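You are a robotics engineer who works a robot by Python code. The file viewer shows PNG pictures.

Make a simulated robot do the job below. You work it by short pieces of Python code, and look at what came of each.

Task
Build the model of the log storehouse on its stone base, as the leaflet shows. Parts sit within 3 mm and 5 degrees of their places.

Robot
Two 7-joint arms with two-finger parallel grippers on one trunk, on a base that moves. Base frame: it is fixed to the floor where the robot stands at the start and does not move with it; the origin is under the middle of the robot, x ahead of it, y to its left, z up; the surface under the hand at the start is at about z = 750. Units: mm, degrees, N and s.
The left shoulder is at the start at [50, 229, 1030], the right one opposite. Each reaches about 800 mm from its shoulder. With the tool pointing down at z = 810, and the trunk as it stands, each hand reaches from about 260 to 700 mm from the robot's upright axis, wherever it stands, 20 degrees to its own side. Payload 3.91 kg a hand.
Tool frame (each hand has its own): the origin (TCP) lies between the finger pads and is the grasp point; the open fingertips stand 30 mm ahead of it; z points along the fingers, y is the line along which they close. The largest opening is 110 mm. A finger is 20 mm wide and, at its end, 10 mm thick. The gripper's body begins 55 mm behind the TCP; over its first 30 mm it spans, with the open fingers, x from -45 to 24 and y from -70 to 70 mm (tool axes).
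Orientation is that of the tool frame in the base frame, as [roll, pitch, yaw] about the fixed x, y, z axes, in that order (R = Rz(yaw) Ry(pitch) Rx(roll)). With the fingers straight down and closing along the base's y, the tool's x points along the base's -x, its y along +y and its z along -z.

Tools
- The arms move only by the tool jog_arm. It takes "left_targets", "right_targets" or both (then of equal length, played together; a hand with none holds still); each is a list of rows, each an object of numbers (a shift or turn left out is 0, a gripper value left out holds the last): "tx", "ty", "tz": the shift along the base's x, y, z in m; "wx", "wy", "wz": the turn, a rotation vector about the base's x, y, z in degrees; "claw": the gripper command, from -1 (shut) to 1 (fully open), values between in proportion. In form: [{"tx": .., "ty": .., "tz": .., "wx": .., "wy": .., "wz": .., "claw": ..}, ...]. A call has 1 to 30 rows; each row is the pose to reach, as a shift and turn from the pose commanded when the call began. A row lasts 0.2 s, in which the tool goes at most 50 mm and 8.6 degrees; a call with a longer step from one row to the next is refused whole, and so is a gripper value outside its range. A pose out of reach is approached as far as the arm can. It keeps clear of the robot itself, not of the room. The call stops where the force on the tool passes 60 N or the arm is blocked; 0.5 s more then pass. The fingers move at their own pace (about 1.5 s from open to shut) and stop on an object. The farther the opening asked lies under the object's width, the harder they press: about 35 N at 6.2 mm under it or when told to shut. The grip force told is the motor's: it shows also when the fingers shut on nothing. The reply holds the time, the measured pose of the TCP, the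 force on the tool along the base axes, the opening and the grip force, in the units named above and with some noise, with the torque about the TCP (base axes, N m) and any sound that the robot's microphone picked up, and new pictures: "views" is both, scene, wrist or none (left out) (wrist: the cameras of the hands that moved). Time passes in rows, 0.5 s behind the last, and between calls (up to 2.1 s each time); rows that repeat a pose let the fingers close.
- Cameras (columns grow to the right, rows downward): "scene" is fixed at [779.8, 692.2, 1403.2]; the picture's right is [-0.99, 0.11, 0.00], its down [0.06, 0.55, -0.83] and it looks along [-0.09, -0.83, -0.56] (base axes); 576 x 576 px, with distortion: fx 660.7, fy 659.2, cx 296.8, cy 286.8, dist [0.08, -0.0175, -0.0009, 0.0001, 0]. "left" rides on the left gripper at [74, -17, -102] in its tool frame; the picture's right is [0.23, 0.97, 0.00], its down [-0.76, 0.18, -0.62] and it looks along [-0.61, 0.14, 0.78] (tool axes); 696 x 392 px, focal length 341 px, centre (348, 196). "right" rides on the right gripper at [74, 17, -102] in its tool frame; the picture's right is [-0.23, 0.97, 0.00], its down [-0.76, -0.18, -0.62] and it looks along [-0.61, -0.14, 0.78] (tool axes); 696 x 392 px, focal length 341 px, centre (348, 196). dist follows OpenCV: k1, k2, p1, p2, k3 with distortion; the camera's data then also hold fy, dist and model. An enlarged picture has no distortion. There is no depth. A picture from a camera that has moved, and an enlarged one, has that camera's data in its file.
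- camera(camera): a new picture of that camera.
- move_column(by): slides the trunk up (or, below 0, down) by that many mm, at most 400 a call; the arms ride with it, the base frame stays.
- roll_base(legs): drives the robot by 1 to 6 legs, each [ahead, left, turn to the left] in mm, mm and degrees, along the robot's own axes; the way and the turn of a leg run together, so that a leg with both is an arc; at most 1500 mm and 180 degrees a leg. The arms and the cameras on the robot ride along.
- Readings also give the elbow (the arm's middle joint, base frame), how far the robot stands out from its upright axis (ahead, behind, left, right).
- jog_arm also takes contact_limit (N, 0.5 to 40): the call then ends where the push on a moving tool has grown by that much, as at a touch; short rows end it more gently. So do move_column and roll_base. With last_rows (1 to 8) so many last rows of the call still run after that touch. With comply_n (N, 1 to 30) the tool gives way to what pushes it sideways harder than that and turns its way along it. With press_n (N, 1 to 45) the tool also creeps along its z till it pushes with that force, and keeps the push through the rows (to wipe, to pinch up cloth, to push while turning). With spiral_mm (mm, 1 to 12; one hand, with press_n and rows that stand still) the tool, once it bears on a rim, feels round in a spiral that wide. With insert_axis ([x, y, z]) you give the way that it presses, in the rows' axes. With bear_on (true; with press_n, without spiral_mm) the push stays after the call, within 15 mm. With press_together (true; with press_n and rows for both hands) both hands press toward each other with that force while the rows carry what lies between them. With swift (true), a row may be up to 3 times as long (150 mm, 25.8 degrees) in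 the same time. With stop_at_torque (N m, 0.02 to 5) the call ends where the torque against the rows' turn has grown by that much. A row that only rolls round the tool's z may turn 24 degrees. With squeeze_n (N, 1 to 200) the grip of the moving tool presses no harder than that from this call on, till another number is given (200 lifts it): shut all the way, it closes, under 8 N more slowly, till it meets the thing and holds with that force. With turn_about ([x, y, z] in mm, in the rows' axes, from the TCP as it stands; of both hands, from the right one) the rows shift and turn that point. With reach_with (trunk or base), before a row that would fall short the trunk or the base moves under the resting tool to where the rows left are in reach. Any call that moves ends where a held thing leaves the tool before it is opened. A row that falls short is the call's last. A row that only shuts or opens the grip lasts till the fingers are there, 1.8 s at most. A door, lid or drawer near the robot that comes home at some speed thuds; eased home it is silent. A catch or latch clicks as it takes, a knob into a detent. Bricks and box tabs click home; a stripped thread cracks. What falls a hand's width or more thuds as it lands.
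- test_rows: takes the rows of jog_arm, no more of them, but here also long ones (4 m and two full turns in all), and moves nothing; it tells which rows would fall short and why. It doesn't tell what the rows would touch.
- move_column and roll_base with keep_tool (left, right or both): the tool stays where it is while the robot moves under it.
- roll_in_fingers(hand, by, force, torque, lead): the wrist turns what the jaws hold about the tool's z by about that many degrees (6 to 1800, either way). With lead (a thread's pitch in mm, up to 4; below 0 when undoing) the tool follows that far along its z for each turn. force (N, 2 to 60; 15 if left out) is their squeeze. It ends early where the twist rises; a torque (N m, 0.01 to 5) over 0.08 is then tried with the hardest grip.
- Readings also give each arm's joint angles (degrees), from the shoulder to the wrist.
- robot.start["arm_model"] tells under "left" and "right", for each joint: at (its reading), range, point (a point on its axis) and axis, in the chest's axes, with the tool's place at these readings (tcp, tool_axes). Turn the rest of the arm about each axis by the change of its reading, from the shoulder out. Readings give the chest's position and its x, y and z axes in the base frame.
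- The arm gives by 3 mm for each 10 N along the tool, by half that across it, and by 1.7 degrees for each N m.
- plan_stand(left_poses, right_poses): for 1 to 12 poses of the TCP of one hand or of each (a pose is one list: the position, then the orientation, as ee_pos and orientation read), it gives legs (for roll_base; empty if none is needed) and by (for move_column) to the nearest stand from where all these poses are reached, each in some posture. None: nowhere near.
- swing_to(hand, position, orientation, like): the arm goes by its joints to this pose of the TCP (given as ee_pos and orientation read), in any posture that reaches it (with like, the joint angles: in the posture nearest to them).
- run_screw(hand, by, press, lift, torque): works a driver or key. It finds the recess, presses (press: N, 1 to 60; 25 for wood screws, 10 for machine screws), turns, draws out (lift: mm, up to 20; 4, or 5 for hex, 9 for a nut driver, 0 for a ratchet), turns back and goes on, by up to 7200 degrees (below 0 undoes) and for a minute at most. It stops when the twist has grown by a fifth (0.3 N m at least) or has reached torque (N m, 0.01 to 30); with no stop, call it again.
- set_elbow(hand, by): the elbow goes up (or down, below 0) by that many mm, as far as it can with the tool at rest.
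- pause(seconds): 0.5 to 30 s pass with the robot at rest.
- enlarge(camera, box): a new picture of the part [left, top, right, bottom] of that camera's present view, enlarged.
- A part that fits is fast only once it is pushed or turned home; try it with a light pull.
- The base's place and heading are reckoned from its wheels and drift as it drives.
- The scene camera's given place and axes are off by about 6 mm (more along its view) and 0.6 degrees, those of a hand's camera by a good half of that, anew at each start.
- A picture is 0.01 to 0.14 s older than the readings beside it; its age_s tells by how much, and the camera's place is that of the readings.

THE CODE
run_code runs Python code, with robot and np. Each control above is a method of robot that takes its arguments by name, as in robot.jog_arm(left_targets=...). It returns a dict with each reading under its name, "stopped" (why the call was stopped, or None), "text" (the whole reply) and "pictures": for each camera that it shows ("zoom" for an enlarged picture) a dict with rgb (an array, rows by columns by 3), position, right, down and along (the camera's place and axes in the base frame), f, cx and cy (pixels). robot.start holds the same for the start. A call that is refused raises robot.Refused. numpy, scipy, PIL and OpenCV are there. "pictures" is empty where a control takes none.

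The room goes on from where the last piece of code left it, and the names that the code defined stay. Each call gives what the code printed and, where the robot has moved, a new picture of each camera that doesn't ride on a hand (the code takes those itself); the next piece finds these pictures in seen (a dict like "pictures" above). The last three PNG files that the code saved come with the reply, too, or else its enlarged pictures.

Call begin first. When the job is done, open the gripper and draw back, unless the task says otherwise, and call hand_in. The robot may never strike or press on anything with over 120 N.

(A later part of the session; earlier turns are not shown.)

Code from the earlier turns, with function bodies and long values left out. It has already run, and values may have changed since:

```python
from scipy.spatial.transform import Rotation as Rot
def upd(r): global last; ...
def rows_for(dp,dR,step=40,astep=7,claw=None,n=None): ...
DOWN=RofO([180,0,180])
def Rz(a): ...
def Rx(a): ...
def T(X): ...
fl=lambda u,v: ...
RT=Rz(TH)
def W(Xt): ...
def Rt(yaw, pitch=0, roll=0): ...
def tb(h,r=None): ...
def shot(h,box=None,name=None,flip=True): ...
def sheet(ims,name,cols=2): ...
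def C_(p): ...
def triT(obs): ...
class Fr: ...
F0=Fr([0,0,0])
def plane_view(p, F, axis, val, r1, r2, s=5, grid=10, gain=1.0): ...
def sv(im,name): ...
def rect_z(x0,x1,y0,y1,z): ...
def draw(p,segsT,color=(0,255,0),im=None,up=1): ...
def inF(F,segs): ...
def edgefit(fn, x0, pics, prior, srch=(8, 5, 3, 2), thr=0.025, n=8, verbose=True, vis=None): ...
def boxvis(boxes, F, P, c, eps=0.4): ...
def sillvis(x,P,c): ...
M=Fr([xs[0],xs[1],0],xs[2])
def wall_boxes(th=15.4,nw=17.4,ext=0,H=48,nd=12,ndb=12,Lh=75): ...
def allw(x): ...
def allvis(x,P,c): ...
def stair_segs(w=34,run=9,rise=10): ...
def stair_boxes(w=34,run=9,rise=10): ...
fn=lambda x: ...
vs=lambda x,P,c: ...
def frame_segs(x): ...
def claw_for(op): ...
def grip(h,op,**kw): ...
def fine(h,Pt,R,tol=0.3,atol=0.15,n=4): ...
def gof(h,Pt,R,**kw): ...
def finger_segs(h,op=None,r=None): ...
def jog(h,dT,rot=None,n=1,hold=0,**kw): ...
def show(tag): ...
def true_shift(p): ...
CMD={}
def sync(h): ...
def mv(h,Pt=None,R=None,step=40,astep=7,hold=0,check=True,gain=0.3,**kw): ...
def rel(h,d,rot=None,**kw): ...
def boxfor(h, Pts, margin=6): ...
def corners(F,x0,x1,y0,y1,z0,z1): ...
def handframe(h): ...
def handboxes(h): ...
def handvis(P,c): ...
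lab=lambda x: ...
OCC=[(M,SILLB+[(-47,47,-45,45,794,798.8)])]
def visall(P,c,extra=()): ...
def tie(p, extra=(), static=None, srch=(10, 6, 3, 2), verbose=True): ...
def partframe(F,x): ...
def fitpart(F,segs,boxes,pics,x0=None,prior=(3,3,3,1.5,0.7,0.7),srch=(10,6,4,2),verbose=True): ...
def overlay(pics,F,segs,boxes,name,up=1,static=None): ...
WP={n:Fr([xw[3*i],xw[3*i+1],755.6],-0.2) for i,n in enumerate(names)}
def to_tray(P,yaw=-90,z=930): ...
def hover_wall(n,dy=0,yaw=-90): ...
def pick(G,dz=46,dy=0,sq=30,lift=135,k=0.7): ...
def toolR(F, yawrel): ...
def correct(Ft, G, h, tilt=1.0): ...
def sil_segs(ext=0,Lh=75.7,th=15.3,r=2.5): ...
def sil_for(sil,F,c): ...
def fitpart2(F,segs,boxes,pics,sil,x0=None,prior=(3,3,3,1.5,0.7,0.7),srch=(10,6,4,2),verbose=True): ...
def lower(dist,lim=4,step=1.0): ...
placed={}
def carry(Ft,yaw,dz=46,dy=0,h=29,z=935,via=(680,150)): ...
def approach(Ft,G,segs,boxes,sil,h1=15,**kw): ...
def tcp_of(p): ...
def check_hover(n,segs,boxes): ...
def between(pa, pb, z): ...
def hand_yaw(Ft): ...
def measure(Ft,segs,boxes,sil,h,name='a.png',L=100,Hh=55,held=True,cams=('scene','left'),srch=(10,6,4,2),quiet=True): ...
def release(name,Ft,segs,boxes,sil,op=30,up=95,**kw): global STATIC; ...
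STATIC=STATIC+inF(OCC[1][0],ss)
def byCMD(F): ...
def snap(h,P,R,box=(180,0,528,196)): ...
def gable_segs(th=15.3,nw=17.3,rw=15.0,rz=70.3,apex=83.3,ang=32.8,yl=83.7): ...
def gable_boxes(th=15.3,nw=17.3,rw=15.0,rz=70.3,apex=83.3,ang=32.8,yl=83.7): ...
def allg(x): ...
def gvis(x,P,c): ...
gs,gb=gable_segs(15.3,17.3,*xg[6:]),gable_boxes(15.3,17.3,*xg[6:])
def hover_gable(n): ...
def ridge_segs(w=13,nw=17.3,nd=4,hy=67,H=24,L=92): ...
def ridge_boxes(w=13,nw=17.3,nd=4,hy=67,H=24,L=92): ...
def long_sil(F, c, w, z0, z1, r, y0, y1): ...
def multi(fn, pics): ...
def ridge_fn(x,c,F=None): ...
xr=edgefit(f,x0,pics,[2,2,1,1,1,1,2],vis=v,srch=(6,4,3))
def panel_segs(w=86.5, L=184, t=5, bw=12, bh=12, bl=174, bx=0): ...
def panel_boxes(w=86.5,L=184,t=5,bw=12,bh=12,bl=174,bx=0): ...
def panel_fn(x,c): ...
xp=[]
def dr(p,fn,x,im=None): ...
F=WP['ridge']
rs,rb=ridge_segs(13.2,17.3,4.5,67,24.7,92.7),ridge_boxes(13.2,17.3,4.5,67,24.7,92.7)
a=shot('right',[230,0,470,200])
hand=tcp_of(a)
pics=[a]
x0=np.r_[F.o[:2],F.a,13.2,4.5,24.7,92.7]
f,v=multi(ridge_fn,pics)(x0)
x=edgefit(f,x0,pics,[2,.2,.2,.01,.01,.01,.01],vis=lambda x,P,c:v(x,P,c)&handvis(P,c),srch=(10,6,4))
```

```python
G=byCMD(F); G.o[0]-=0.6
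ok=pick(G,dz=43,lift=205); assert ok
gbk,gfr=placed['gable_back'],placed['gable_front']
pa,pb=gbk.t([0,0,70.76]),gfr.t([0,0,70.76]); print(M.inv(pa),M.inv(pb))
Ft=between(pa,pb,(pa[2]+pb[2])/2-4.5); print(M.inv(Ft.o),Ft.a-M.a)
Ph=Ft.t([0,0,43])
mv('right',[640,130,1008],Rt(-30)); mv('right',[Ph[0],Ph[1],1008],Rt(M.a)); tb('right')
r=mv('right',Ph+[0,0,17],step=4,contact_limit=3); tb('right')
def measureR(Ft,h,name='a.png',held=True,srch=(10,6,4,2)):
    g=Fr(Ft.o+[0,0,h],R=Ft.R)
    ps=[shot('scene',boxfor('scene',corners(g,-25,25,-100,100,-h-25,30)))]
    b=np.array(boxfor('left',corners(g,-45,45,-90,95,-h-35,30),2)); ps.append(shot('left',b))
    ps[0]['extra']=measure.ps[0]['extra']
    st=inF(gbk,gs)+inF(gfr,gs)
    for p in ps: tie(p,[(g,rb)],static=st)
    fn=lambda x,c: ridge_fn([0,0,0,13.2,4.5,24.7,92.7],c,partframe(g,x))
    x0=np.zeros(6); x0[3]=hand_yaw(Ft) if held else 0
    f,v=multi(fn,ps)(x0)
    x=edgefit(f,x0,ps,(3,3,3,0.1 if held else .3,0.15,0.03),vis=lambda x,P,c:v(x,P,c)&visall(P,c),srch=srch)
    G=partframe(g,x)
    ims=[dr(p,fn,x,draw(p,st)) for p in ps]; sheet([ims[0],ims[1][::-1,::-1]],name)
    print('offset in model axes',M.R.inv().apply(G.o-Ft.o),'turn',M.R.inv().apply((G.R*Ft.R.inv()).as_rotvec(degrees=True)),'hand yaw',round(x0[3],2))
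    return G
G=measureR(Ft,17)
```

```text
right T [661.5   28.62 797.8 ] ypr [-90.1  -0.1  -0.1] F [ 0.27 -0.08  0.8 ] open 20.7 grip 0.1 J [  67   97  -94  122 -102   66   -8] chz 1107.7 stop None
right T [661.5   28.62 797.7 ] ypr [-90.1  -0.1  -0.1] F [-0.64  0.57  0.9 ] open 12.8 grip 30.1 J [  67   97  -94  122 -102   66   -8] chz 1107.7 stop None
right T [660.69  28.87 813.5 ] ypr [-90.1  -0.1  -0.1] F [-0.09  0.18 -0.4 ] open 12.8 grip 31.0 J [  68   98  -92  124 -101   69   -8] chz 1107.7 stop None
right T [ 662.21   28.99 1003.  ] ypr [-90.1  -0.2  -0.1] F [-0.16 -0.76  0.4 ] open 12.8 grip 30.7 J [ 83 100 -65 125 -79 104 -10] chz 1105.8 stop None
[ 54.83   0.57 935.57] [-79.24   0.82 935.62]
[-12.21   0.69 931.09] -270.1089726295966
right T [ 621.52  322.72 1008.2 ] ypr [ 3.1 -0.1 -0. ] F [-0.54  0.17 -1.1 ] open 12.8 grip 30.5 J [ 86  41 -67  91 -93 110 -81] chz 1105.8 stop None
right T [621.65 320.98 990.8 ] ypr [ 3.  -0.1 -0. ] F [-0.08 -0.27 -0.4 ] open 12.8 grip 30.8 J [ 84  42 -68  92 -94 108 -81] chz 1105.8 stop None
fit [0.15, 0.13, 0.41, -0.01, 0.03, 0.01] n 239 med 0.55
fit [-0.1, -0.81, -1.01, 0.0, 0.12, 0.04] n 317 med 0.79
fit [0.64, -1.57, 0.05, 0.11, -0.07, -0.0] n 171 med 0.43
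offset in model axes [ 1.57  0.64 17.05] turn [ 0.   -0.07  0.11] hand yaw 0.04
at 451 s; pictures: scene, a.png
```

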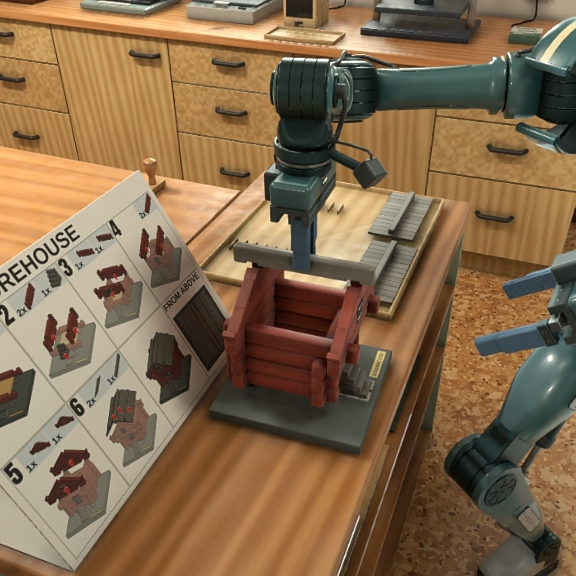

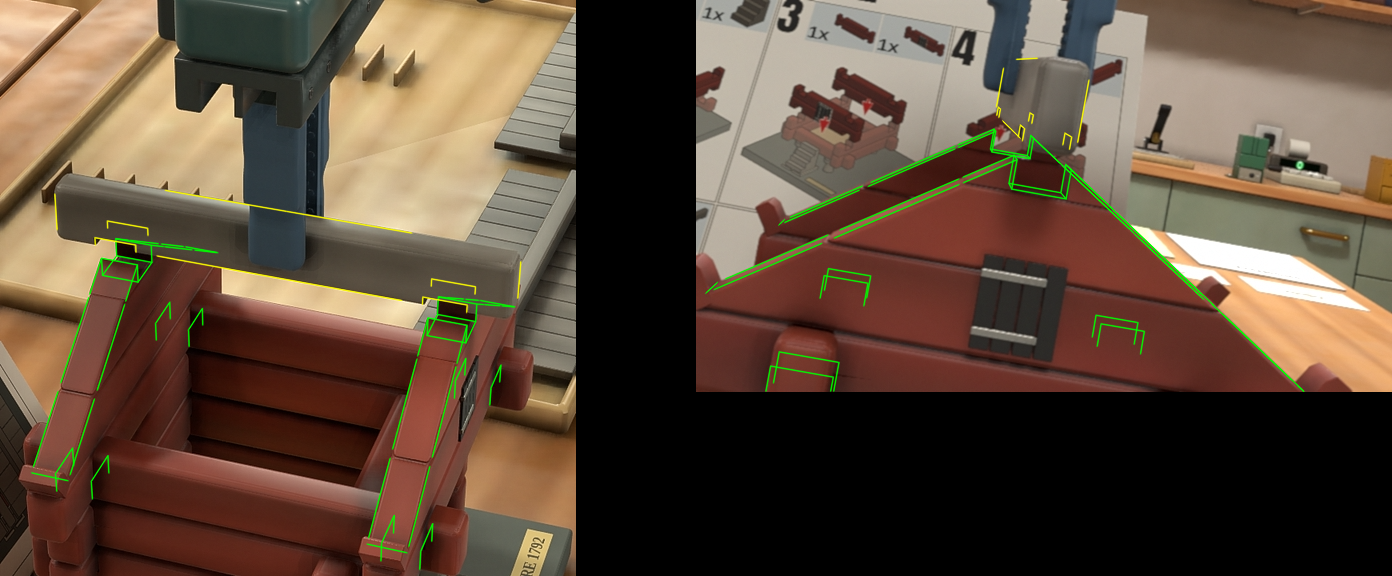

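```python
P,R=correct(Ft,G,17,0); mv('right',P,R,hold=1,gain=0)
r=rel('right',[0,0,-6],step=2,contact_limit=3,gain=0)
for i in range(3):
    G=measureR(Ft,11)
    e=G.o-Ft.o
    if np.linalg.norm(e[:2])<0.5 or i==2: break
    P,R=correct(Ft,G,e[2],0.0); mv('right',P,R,hold=1,gain=0)
d=lower(e[2]+0.8,lim=3.5,step=0.6)
G=measureR(Ft,max(0,e[2]-d),'b.png')
```

```text
fit [0.13, 0.12, 0.46, -0.02, 0.04, 0.02] n 211 med 0.68
fit [-0.27, -1.22, -0.45, -0.02, -0.2, -0.24] n 289 med 0.6
fit [0.1, -0.65, -0.04, 0.2, 0.1, -0.0] n 180 med 0.8
offset in model axes [ 0.65  0.1  10.96] turn [0.  0.1 0.2] hand yaw -0.02
fit [0.15, -0.27, 0.2, 0.01, -0.01, 0.02] n 212 med 0.58
fit [-0.5, -1.21, -0.4, 0.04, -0.2, -0.21] n 290 med 0.61
fit [-0.01, -0.13, -0.24, 0.22, 0.01, -0.0] n 180 med 0.55
offset in model axes [ 0.13 -0.01 10.76] turn [0.   0.01 0.22] hand yaw -0.02
lowered 11.6 |  []
right T [620.19 320.32 973.8 ] ypr [ 3.1 -0.1  0. ] F [-0.25 -0.81  0.7 ] open 12.8 grip 30.6 J [ 82  43 -68  93 -95 106 -80] chz 1105.8 stop None
fit [0.18, -0.09, 0.35, -0.02, 0.05, -0.0] n 177 med 0.58
fit [0.25, -1.5, -0.49, -0.14, -0.18, -0.31] n 210 med 0.48
fit [-0.37, -0.97, -0.49, 0.13, 0.18, -0.0] n 125 med 0.68
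offset in model axes [ 0.97 -0.37 -0.49] turn [0.   0.18 0.13] hand yaw -0.07
at 457 s; pictures: scene, a.png, b.png
```

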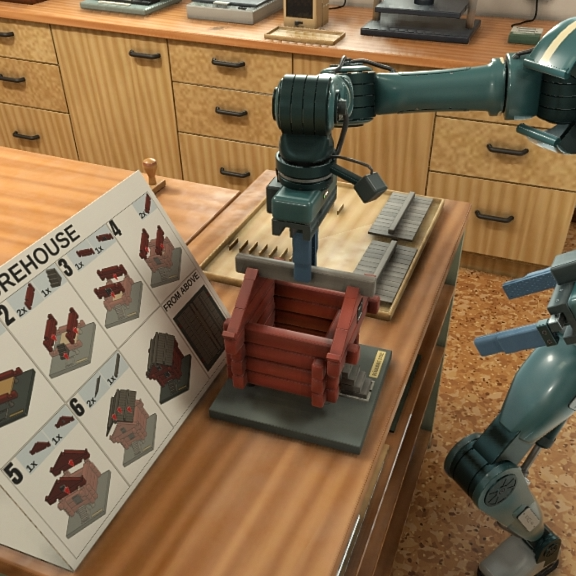

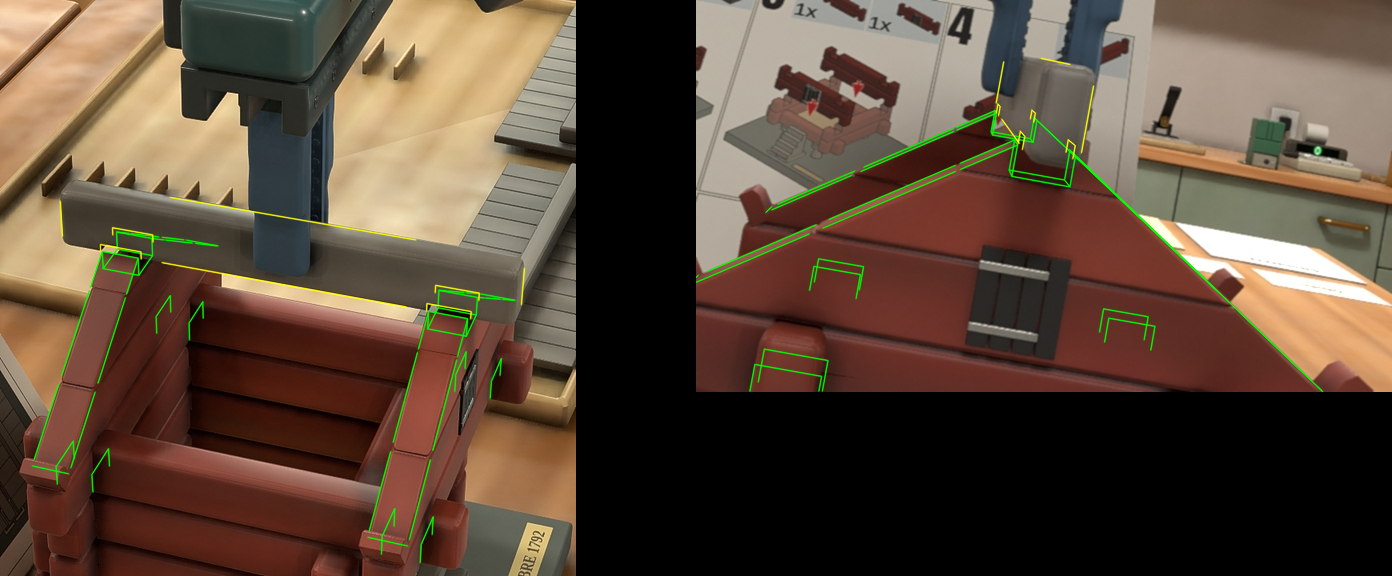

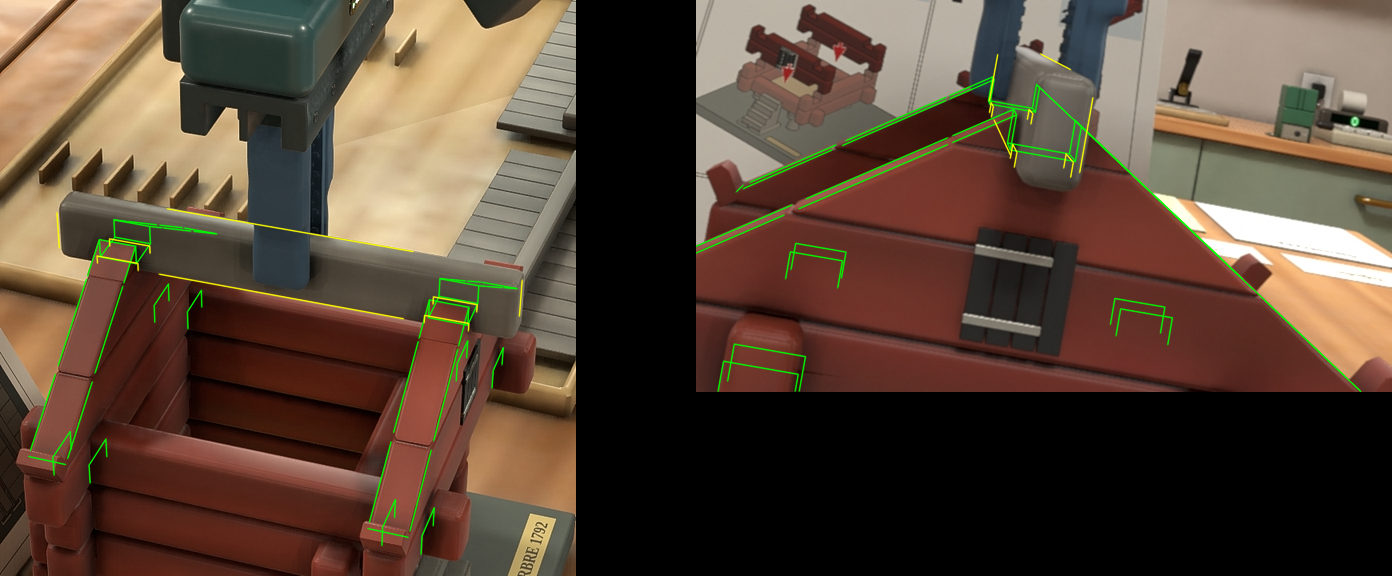

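```python
upd(robot.pause(seconds=1)); tb('right')
grip('right',28); upd(robot.pause(seconds=0.5))
r=rel('right',[0,0,36],step=6,contact_limit=4); tb('right')
G=measureR(Ft,0,'b.png',held=False); placed['ridge']=G; OCC.append((G,rb))
mv('right',[620,130,1008],Rt(-45))
PF=[Fr([xp[0][0],xp[0][1],766.2],-0.15),Fr([xp[1][0],xp[1][1],766.4],-0.2)]
def hover_panel(F):
    mv('right',[F.o[0],F.o[1],940],Rt(-90+F.a)); grip('right',24)
    mv('right',F.t([0,0,52]),Rt(-90+F.a),step=25,hold=1); tb('right')
    a=shot('right',[150,0,550,225]); hand=tcp_of(a)
    pics=[a]; x0=np.r_[F.o,F.a,87.5,185.3,11,11,0]
    f,v=multi(panel_fn,pics)(x0); x=edgefit(f,x0,pics,[2,1,1,.2,.01,.01,.01,.01,1],vis=lambda x,P,c:v(x,P,c)&handvis(P,c),srch=(10,6,4))
    print(x[:3],hand,CMD['right'][0])
    sv(dr(a,panel_fn,x)[::-1,::-1].copy(),'a.png'); return x,hand
x,hand=hover_panel(PF[0])
```

```text
right T [620.1  320.27 973.7 ] ypr [ 3.1 -0.   0. ] F [-0.06  0.54  0.8 ] open 12.8 grip 30.2 J [ 82  43 -68  93 -95 106 -80] chz 1105.8 stop None
right T [ 620.48  319.34 1009.7 ] ypr [ 3.1 -0.1  0. ] F [-0.13 -0.41 -0.2 ] open 27.9 grip 0.1 J [ 86  42 -67  91 -93 110 -80] chz 1105.8 stop None
fit [0.16, -0.08, 0.37, -0.02, 0.04, 0.01] n 178 med 0.52
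fit [0.12, -1.4, -0.47, -0.08, -0.18, -0.27] n 246 med 0.48
fit [-0.29, -1.06, -0.73, 0.46, 0.14, -0.0] n 138 med 0.66
offset in model axes [ 1.06 -0.29 -0.73] turn [0.   0.14 0.46] hand yaw 0.0
right T [594.6    3.07 817.2 ] ypr [-90.1  -0.    0.1] F [ 0.41 -0.13 -0.1 ] open 24.0 grip 0.0 J [  58  106  -88  138 -107   65    1] chz 1104.6 stop None
fit [595.47, 3.35, 766.9, -0.1, 87.5, 185.3, 11.0, 11.0, -0.09] n 24 med 0.12
[595.47   3.35 766.9 ] [595.06   2.84 816.78] [594.71   3.27 817.9 ]
at 467 s; pictures: scene, b.png, a.png
```

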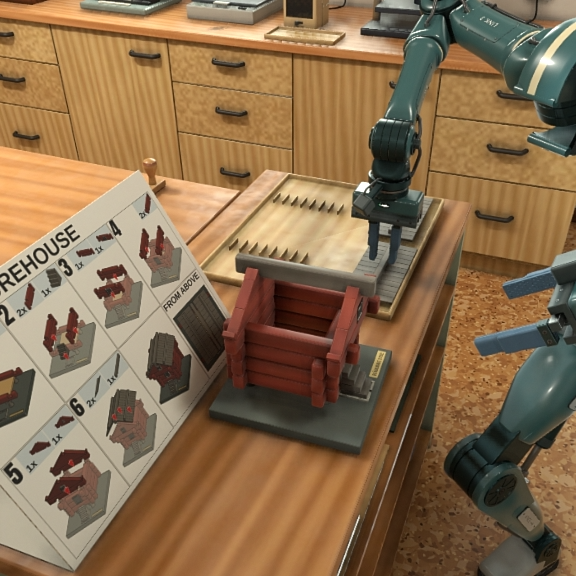

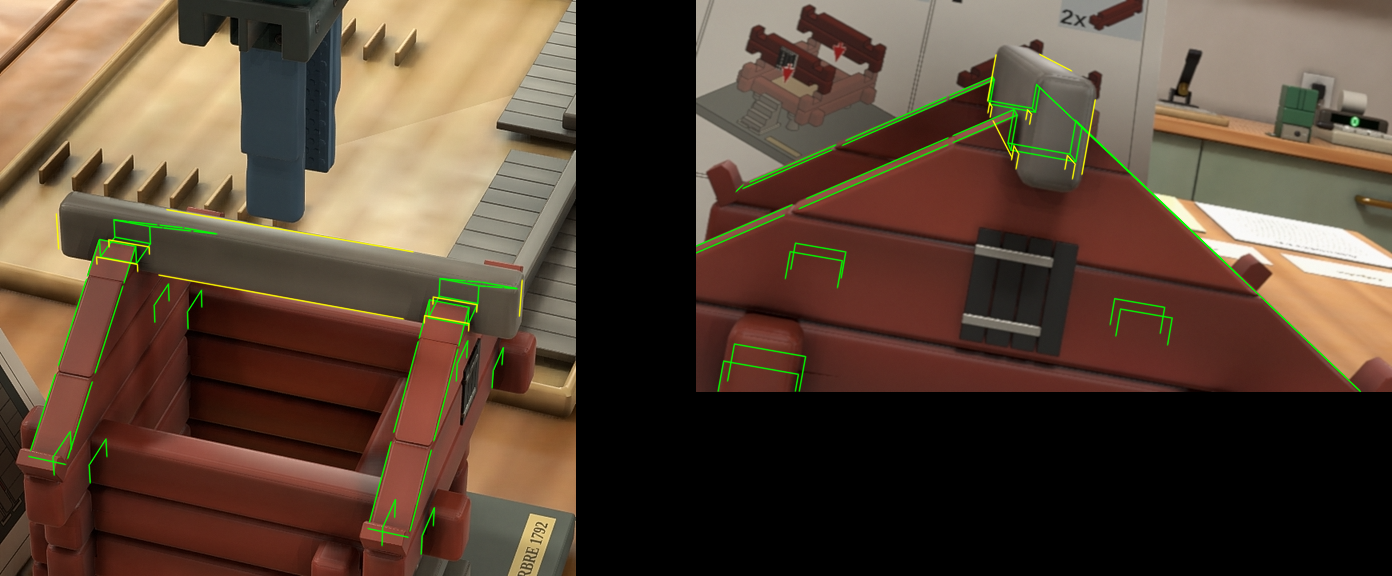

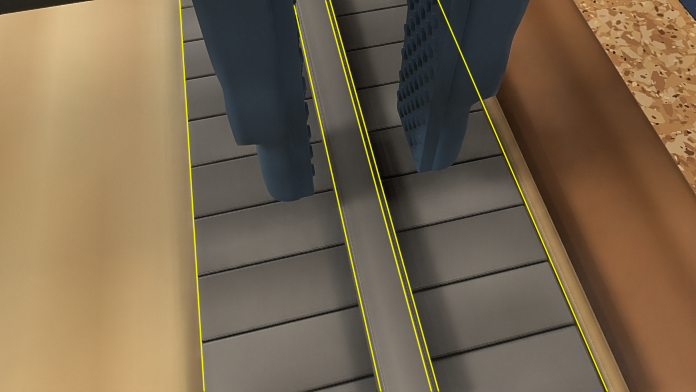

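```python
def pick_panel(F,x,hand,lift=150):
    P=CMD['right'][0].copy(); P[0]+=0.7*(x[0]-hand[0]); P[1]=F.o[1]
    mv('right',P,hold=1); P[2]=F.o[2]+31.3
    r=mv('right',P,step=3,contact_limit=3); tb('right')
    if r['stopped']: rel('right',[0,0,0.8],hold=1)
    grip('right',0,squeeze_n=35); upd(robot.pause(seconds=0.8)); tb('right')
    r=rel('right',[0,0,16],step=3,contact_limit=6); tb('right'); assert not r['stopped']
    rel('right',[0,0,lift-16],step=20); upd(robot.pause(seconds=1)); tb('right')
pick_panel(PF[0],x,hand)
b=shot('scene',boxfor('scene',corners(Fr(CMD['right'][0]),-55,55,-100,100,-50,10)),'a.png')
a=shot('right',None,'b.png')
```

```text
right T [596.04   4.62 796.9 ] ypr [-90.1  -0.    0.1] F [ 0.41 -0.13 -0.2 ] open 24.0 grip 0.0 J [  56  103  -90  136 -110   62    2] chz 1104.6 stop None
right T [596.04   4.62 796.9 ] ypr [-90.1  -0.    0.1] F [ 0.05 -0.31  0.  ] open 10.8 grip 35.2 J [  56  103  -90  136 -110   62    2] chz 1104.6 stop None
right T [594.53   4.05 815.2 ] ypr [-90.1  -0.   -0.1] F [0.31 0.28 0.1 ] open 10.8 grip 35.0 J [  57  105  -87  138 -107   64    1] chz 1104.6 stop None
right T [595.51   4.11 947.9 ] ypr [-90.1  -0.    0. ] F [-0.11  0.85  0.3 ] open 10.8 grip 35.0 J [ 71 113 -67 142 -81  88  -6] chz 1104.5 stop None
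at 475 s; pictures: scene, a.png, b.png
```

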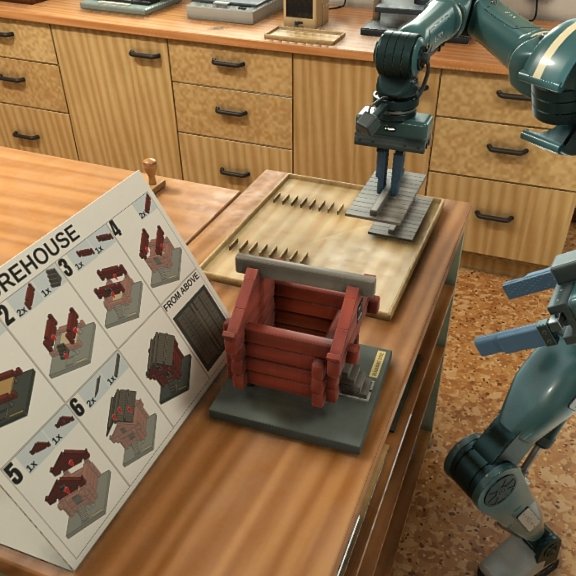

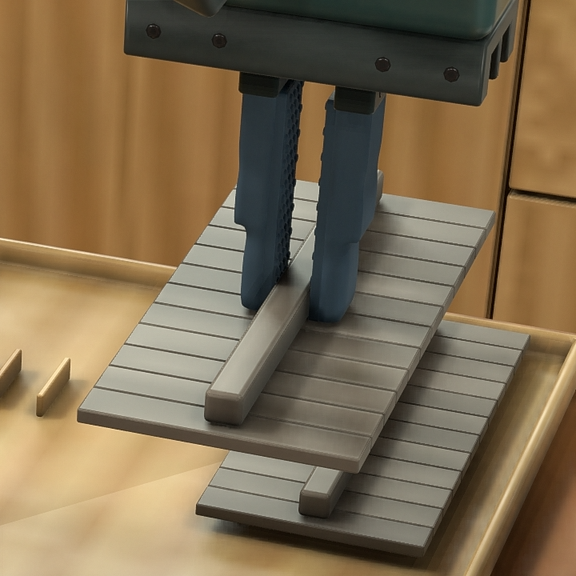

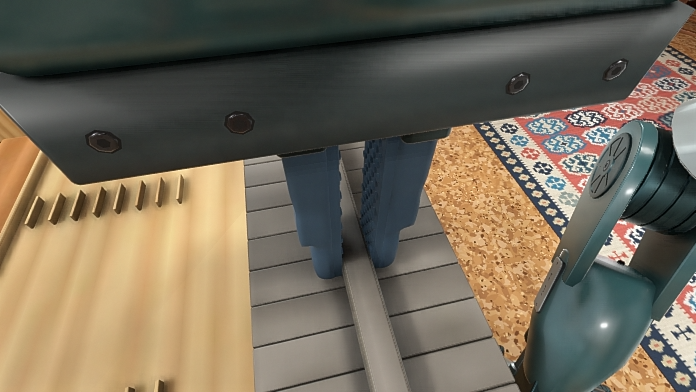

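```python
mv('right',[630,80,985],Rt(-30),step=30,astep=5)
mv('right',[650,130,1000],Rt(15,0,60),step=30,astep=5); tb('right')
Fh=handframe('right')
pl=shot('left',None,'a.png')
b=boxfor('left',corners(Fh,-100,100,-50,50,25,45),4); print(b)
pu=shot('left',b,'b.png')
ps=shot('scene',boxfor('scene',corners(Fh,-100,100,-50,50,25,45)),'c.png')
```

```text
right T [ 649.38  130.52 1000.  ] ypr [14.6  0.3 60.1] F [ 0.05 -0.31 -1.4 ] open 10.8 grip 34.8 J [  92  111  -95  123  -43   46 -151] chz 1110.6 stop None
[np.float64(91.722284535445), np.float64(103.4771535963589), np.float64(259.21132906922253), np.float64(223.8394649933341)]
at 481 s; pictures: scene, a.png, b.png, c.png
```

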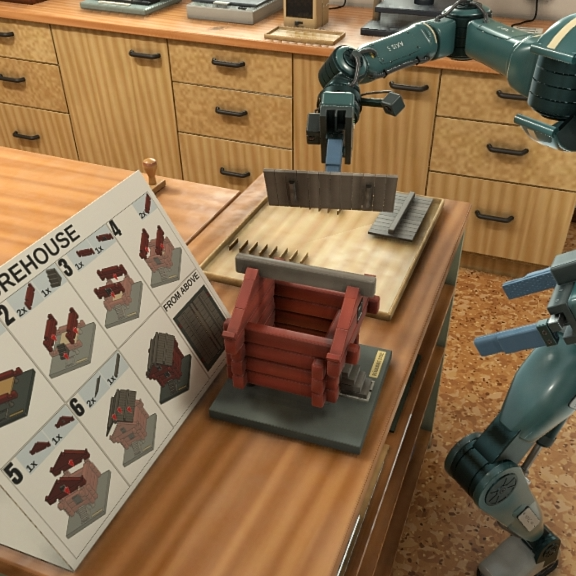

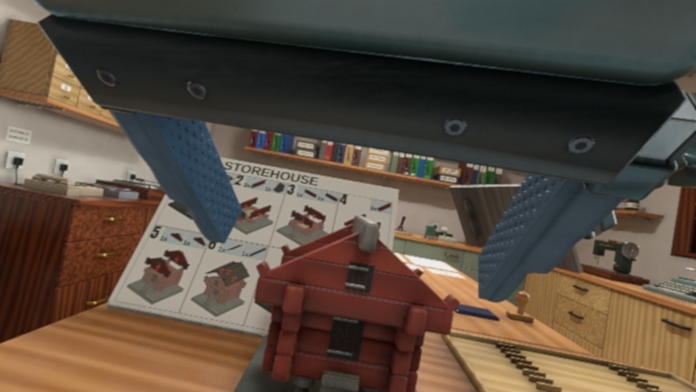

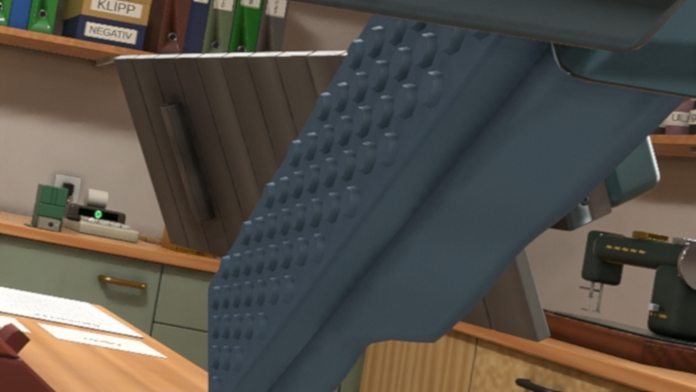

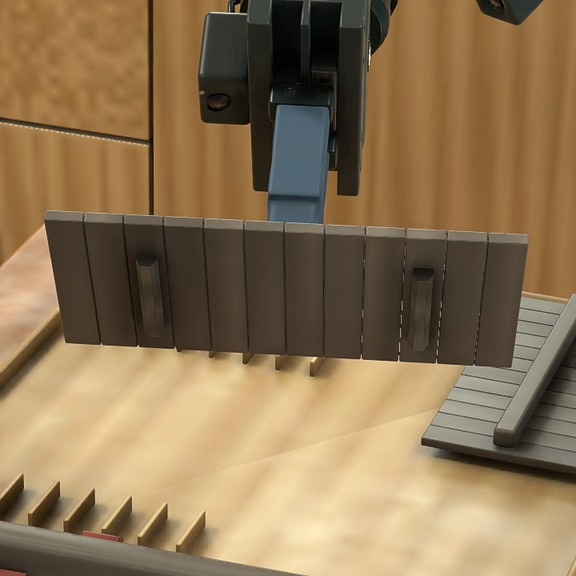

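```python
ps['extra']=measure.ps[0]['extra']
Fv=Fr(Fh.o,R=Fh.R*Rz(90))   # x across the panel, y along it
sheet([plane_view(ps,Fv,'z',36.3,(-55,55),(-105,105),s=6,gain=1.8),plane_view(ps,Fv,'z',42,(-55,55),(-105,105),s=6,gain=1.8)],'a.png',cols=1)
print(Fv.inv(T(ps['position'])))
```

```text
[794.02 -55.52 569.62]
at 481 s; pictures: a.png
```

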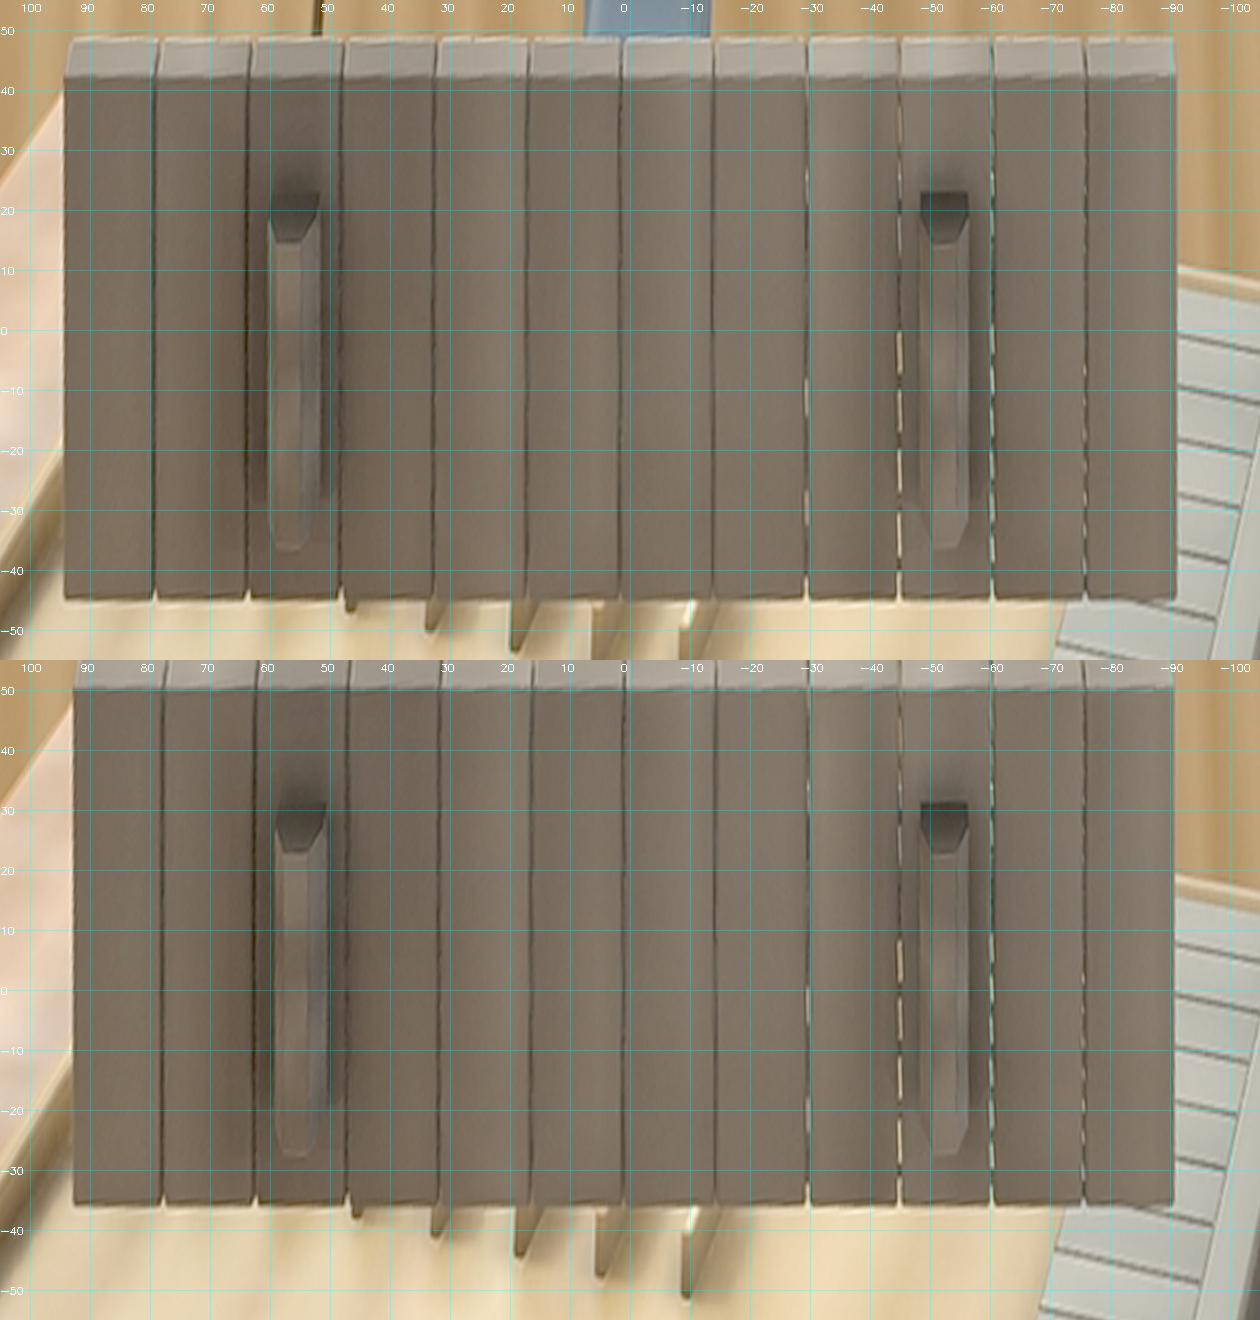

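```python
GM=Fr((gbk.o+gfr.o)/2,between(gfr.o,gbk.o,0).a+90); print(M.inv(GM.o),GM.a-M.a)
GM=Fr(GM.o,M.a-0.11)
ANG=33.3
def roof_frame(side,yc=47.2):
    # side -1: right slope, +1: left slope. local x across (toward -y), y along the length (toward the front is -y..), z normal
    Rr=GM.R*Rx(-side*ANG); n=Rr.apply([0,0,1])
    o=GM.t([0,side*yc,83.94-yc*np.tan(np.radians(33.34))])+5*n
    return Fr(o,R=Rr*Rz(-90)),RT*Rr*DOWN,n
def psegs(w=87.2,L=185.3,t=5,bw=11,bh=11,bl=175):
    s=rect_z(-w/2,w/2,-L/2,L/2,-0.2)+rect_z(-w/2,w/2,-L/2,L/2,-t+0.2)
    for sy in(-1,1):
        y=sy*(bl/2-1)
        s+=[([-bw/2,y,1],[-bw/2,y,bh-1.5]),([bw/2,y,1],[bw/2,y,bh-1.5]),([-bw/2+1.5,y,bh],[bw/2-1.5,y,bh])]
    for e in(-1,1): s.append(([e*bw/2,-80,0],[e*bw/2,80,0]))
    return s
PS,PB=psegs(),panel_boxes(87.2,185.3,5,11,11,175)
def measureP(Ft,d,name='a.png',held=True,srch=(10,6,4,2),side=-1,lbox=None):
    g=Fr(Ft.t(d),R=Ft.R)
    ps=[shot('scene',boxfor('scene',corners(g,-50,50,-100,100,-25,25)+corners(GM,-75,75,-60,92,20,90)))]
    ps.append(shot('left',lbox or boxfor('left',corners(g,-50,50,-95,95,-25,20)+corners(GM,-75,-60,-20,20,20,95),3)))
    st=inF(gbk,gs)+inF(gfr,gs)
    tie(ps[0],[(g,PB)],static=STATIC,verbose=False); tie(ps[1],[(g,PB)],static=st+STATIC,verbose=False)
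    x=fitpart(g,PS,PB,ps,prior=(3,3,3,.2,.2,.3),srch=srch)
    G=partframe(g,x); overlay(ps,G,PS,PB,name,static=st); measureP.ps=ps
    print('offset in panel axes (across, along, normal)',Ft.inv(G.o),'turn',(Ft.R.inv()*G.R).as_rotvec(degrees=True))
    return G
Ft,Rtool,n=roof_frame(-1); print(M.inv(Ft.o),n,Ft.R.apply([1,0,0]),Ft.R.apply([0,1,0]))
mv('right',[630,140,1000],Rtool,step=30,astep=5)
Pa=Ft.t([-1.5,0,31.3+60]); print(Pa)
mv('right',Pa,Rtool,step=25)
r=mv('right',Ft.t([-1.5,0,31.3+22]),Rtool,step=5,contact_limit=3); tb('right')
G=measureP(Ft,[-1.5,0,22])
```

```text
[-12.23   0.49 864.83] -0.2104619274249142
[-12.33 -49.46 921.9 ] [ 0.03 -0.55  0.84] [ 0.04 -0.83 -0.55] [1.   0.05 0.  ]
[626.75 222.92 999.03]
right T [626.65 244.59 967.6 ] ypr [ 2.9 -0.3 33.2] F [ 0.32 -0.17  0.5 ] open 10.8 grip 34.5 J [ 76  79 -72 123 -92  62 -84] chz 1110.6 stop None
fit [1.58, 2.52, 0.32, -0.18, -0.21, -0.07] n 150 med 0.61
offset in panel axes (across, along, normal) [ 0.08  2.52 22.32] turn [-0.21 -0.07 -0.18]
at 486 s; pictures: scene, a.png
```

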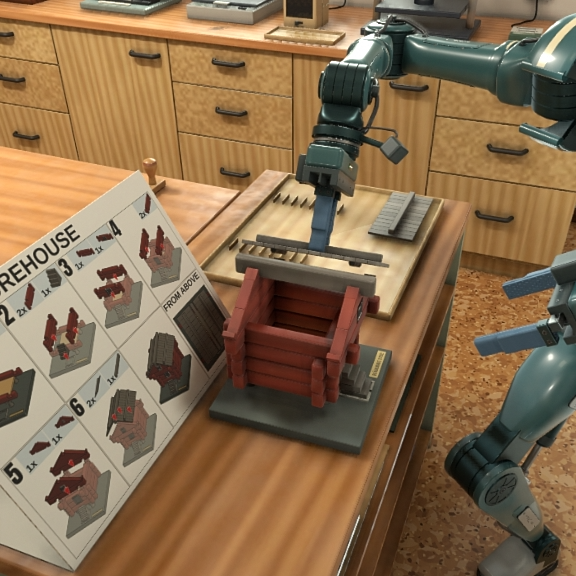

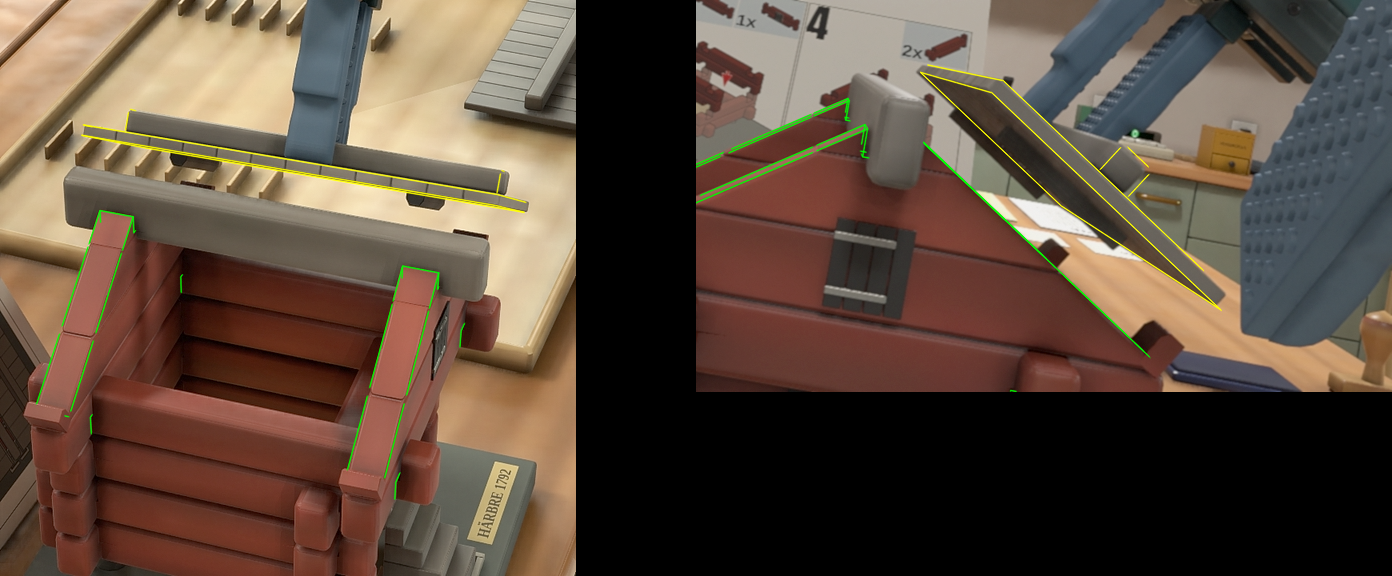

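```python
def shiftP(Ft,G,want,**kw):
    d=Ft.t(want)-G.o
    return rel('right',d,gain=0,**kw)
shiftP(Ft,G,[-1.5,0,22],hold=1)
r=rel('right',Ft.R.apply([0,0,-13]),step=2,contact_limit=3,gain=0); tb('right')
for i in range(3):
    G=measureP(Ft,[-1.5,0,9]); e=Ft.inv(G.o)
    if abs(e[1])<0.5 and abs(e[0]+1.5)<0.7 or i==2: break
    shiftP(Ft,G,[-1.5,0,9],hold=1)
```

```text
right T [622.36 250.81 957.4 ] ypr [ 2.9 -0.3 33.2] F [-0.6 -1.  -0.3] open 10.8 grip 35.0 J [ 75  78 -73 123 -94  61 -83] chz 1110.6 stop None
fit [0.25, 0.26, 0.19, -0.01, -0.4, 0.15] n 149 med 0.41
offset in panel axes (across, along, normal) [-1.25  0.26  9.19] turn [-0.4   0.15 -0.01]
at 489 s; pictures: scene, a.png
```

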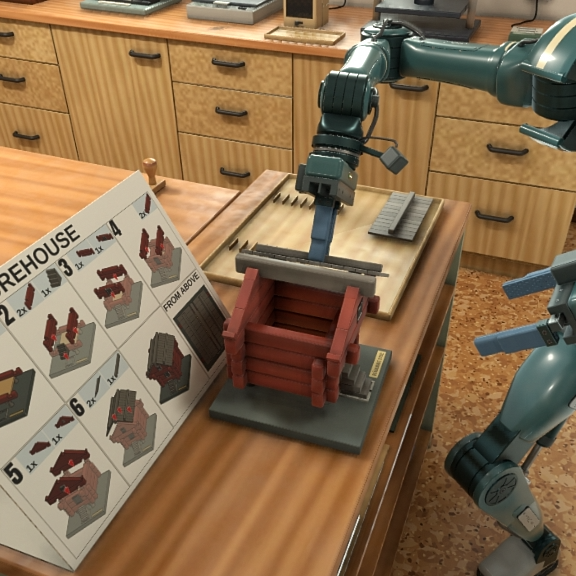

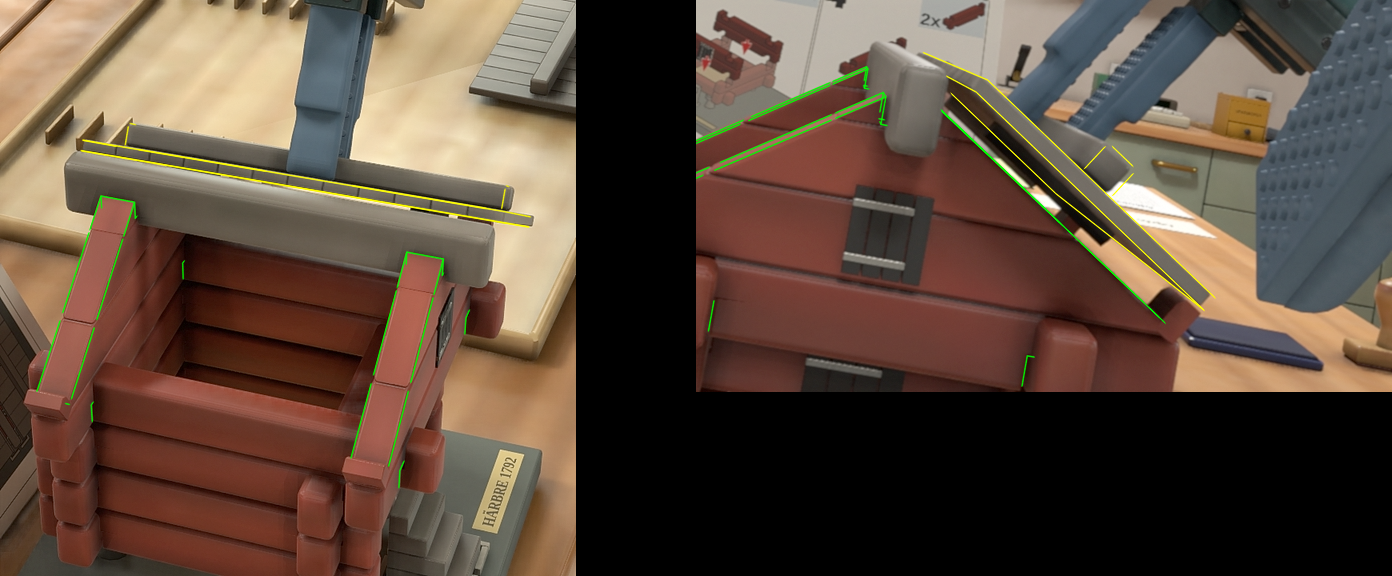

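```python
pz=shot('left',boxfor('left',corners(GM,-93,-70,-100,-55,15,60),2)); pz['extra']=measureP.ps[1]['extra']
im1=plane_view(pz,gfr,'x',-7.65,(15,65),(-105,-55),s=12,gain=1.6,grid=5)
xe=gfr.inv(G.t([0,-92.6,0]))[0]
im2=plane_view(pz,gfr,'x',xe,(15,65),(-105,-55),s=12,gain=1.6,grid=5)
sheet([im1,im2],'a.png'); print(xe,[gfr.inv(G.t([43.6,-92.6,z])) for z in (0,-5)])
```

```text
-24.95499153052298 [array([-24.7 , -91.  ,  41.79]), array([-24.75, -88.24,  37.62])]
at 489 s; pictures: a.png
```

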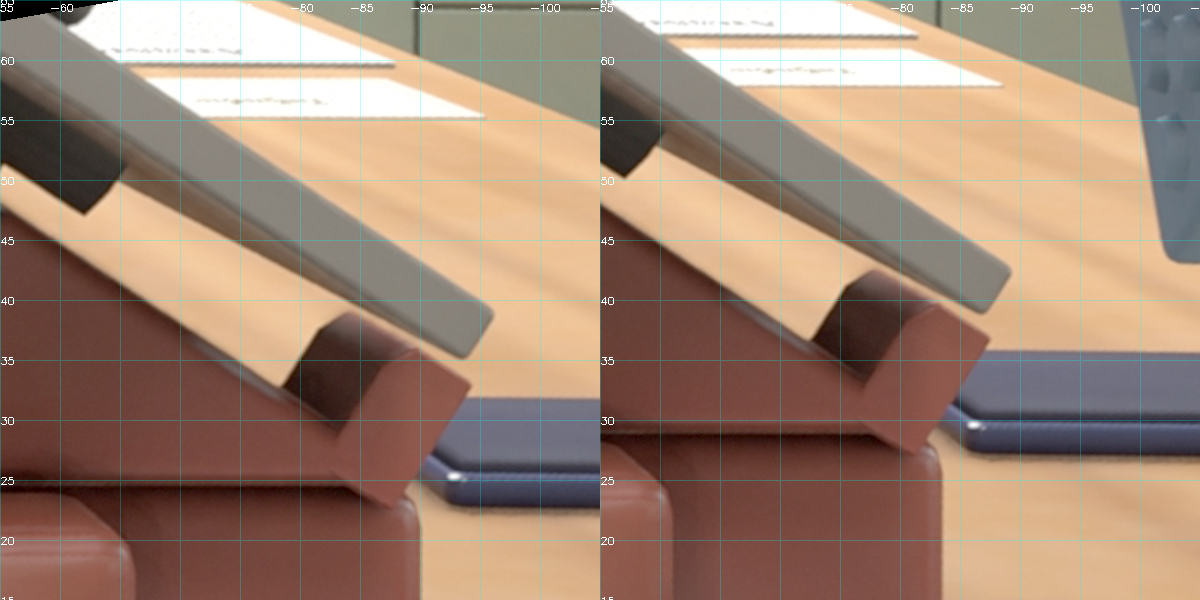

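```python
def push(dvec,lim=3.5,step=0.6):
    P0,R0=CMD['right']; dvec=np.array(dvec,float); L_=np.linalg.norm(dvec); u=dvec/L_
    rows=rows_for(W(dvec),Rot.identity(),step=max(step,L_/30))
    r=upd(robot.jog_arm(right_targets=rows,contact_limit=lim))
    s=(T(r['right_ee_pos'])-P0)@u if r['stopped'] else L_
    CMD['right']=[P0+u*s,R0]; print('went',round(s,1),'|',(r['stopped'] or '')[:50]); tb('right',dict(r,stopped=None)); return s
def eave(G,side,name='b.png'):
    y0,y1=sorted([side*55,side*105])
    pz=shot('left',boxfor('left',corners(GM,-93,-70,side*100,side*55,15,60),2)); pz['extra']=measureP.ps[1]['extra']
    im1=plane_view(pz,gfr,'x',-7.65,(15,65),(y0,y1),s=12,gain=1.6,grid=5)
    xe=gfr.inv(G.t([0,-92.6,0]))[0]
    im2=plane_view(pz,gfr,'x',xe,(15,65),(y0,y1),s=12,gain=1.6,grid=5)
    sheet([im1,im2],name); print(xe,[gfr.inv(G.t([-side*43.6,-92.6,z])) for z in (0,-5)])
s=push(Ft.R.apply([0,0,-9.6]))
G=measureP(Ft,[-1.5,0,9.2-s]); eave(G,-1)
```

```text
went 9.6 | 
right T [621.69 257.01 949.1 ] ypr [ 2.8 -0.2 33.2] F [ 0.02 -1.12  1.6 ] open 10.8 grip 35.0 J [ 75  76 -73 122 -96  60 -82] chz 1110.7 stop None
fit [-1.61, -0.67, 0.69, -0.22, 0.08, -0.07] n 102 med 0.58
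offset in panel axes (across, along, normal) [-3.11 -0.67  0.29] turn [ 0.08 -0.07 -0.22]
-25.934862492140958 [array([-25.85, -83.94,  35.08]), array([-25.86, -81.19,  30.9 ])]
at 492 s; pictures: scene, a.png, b.png
```

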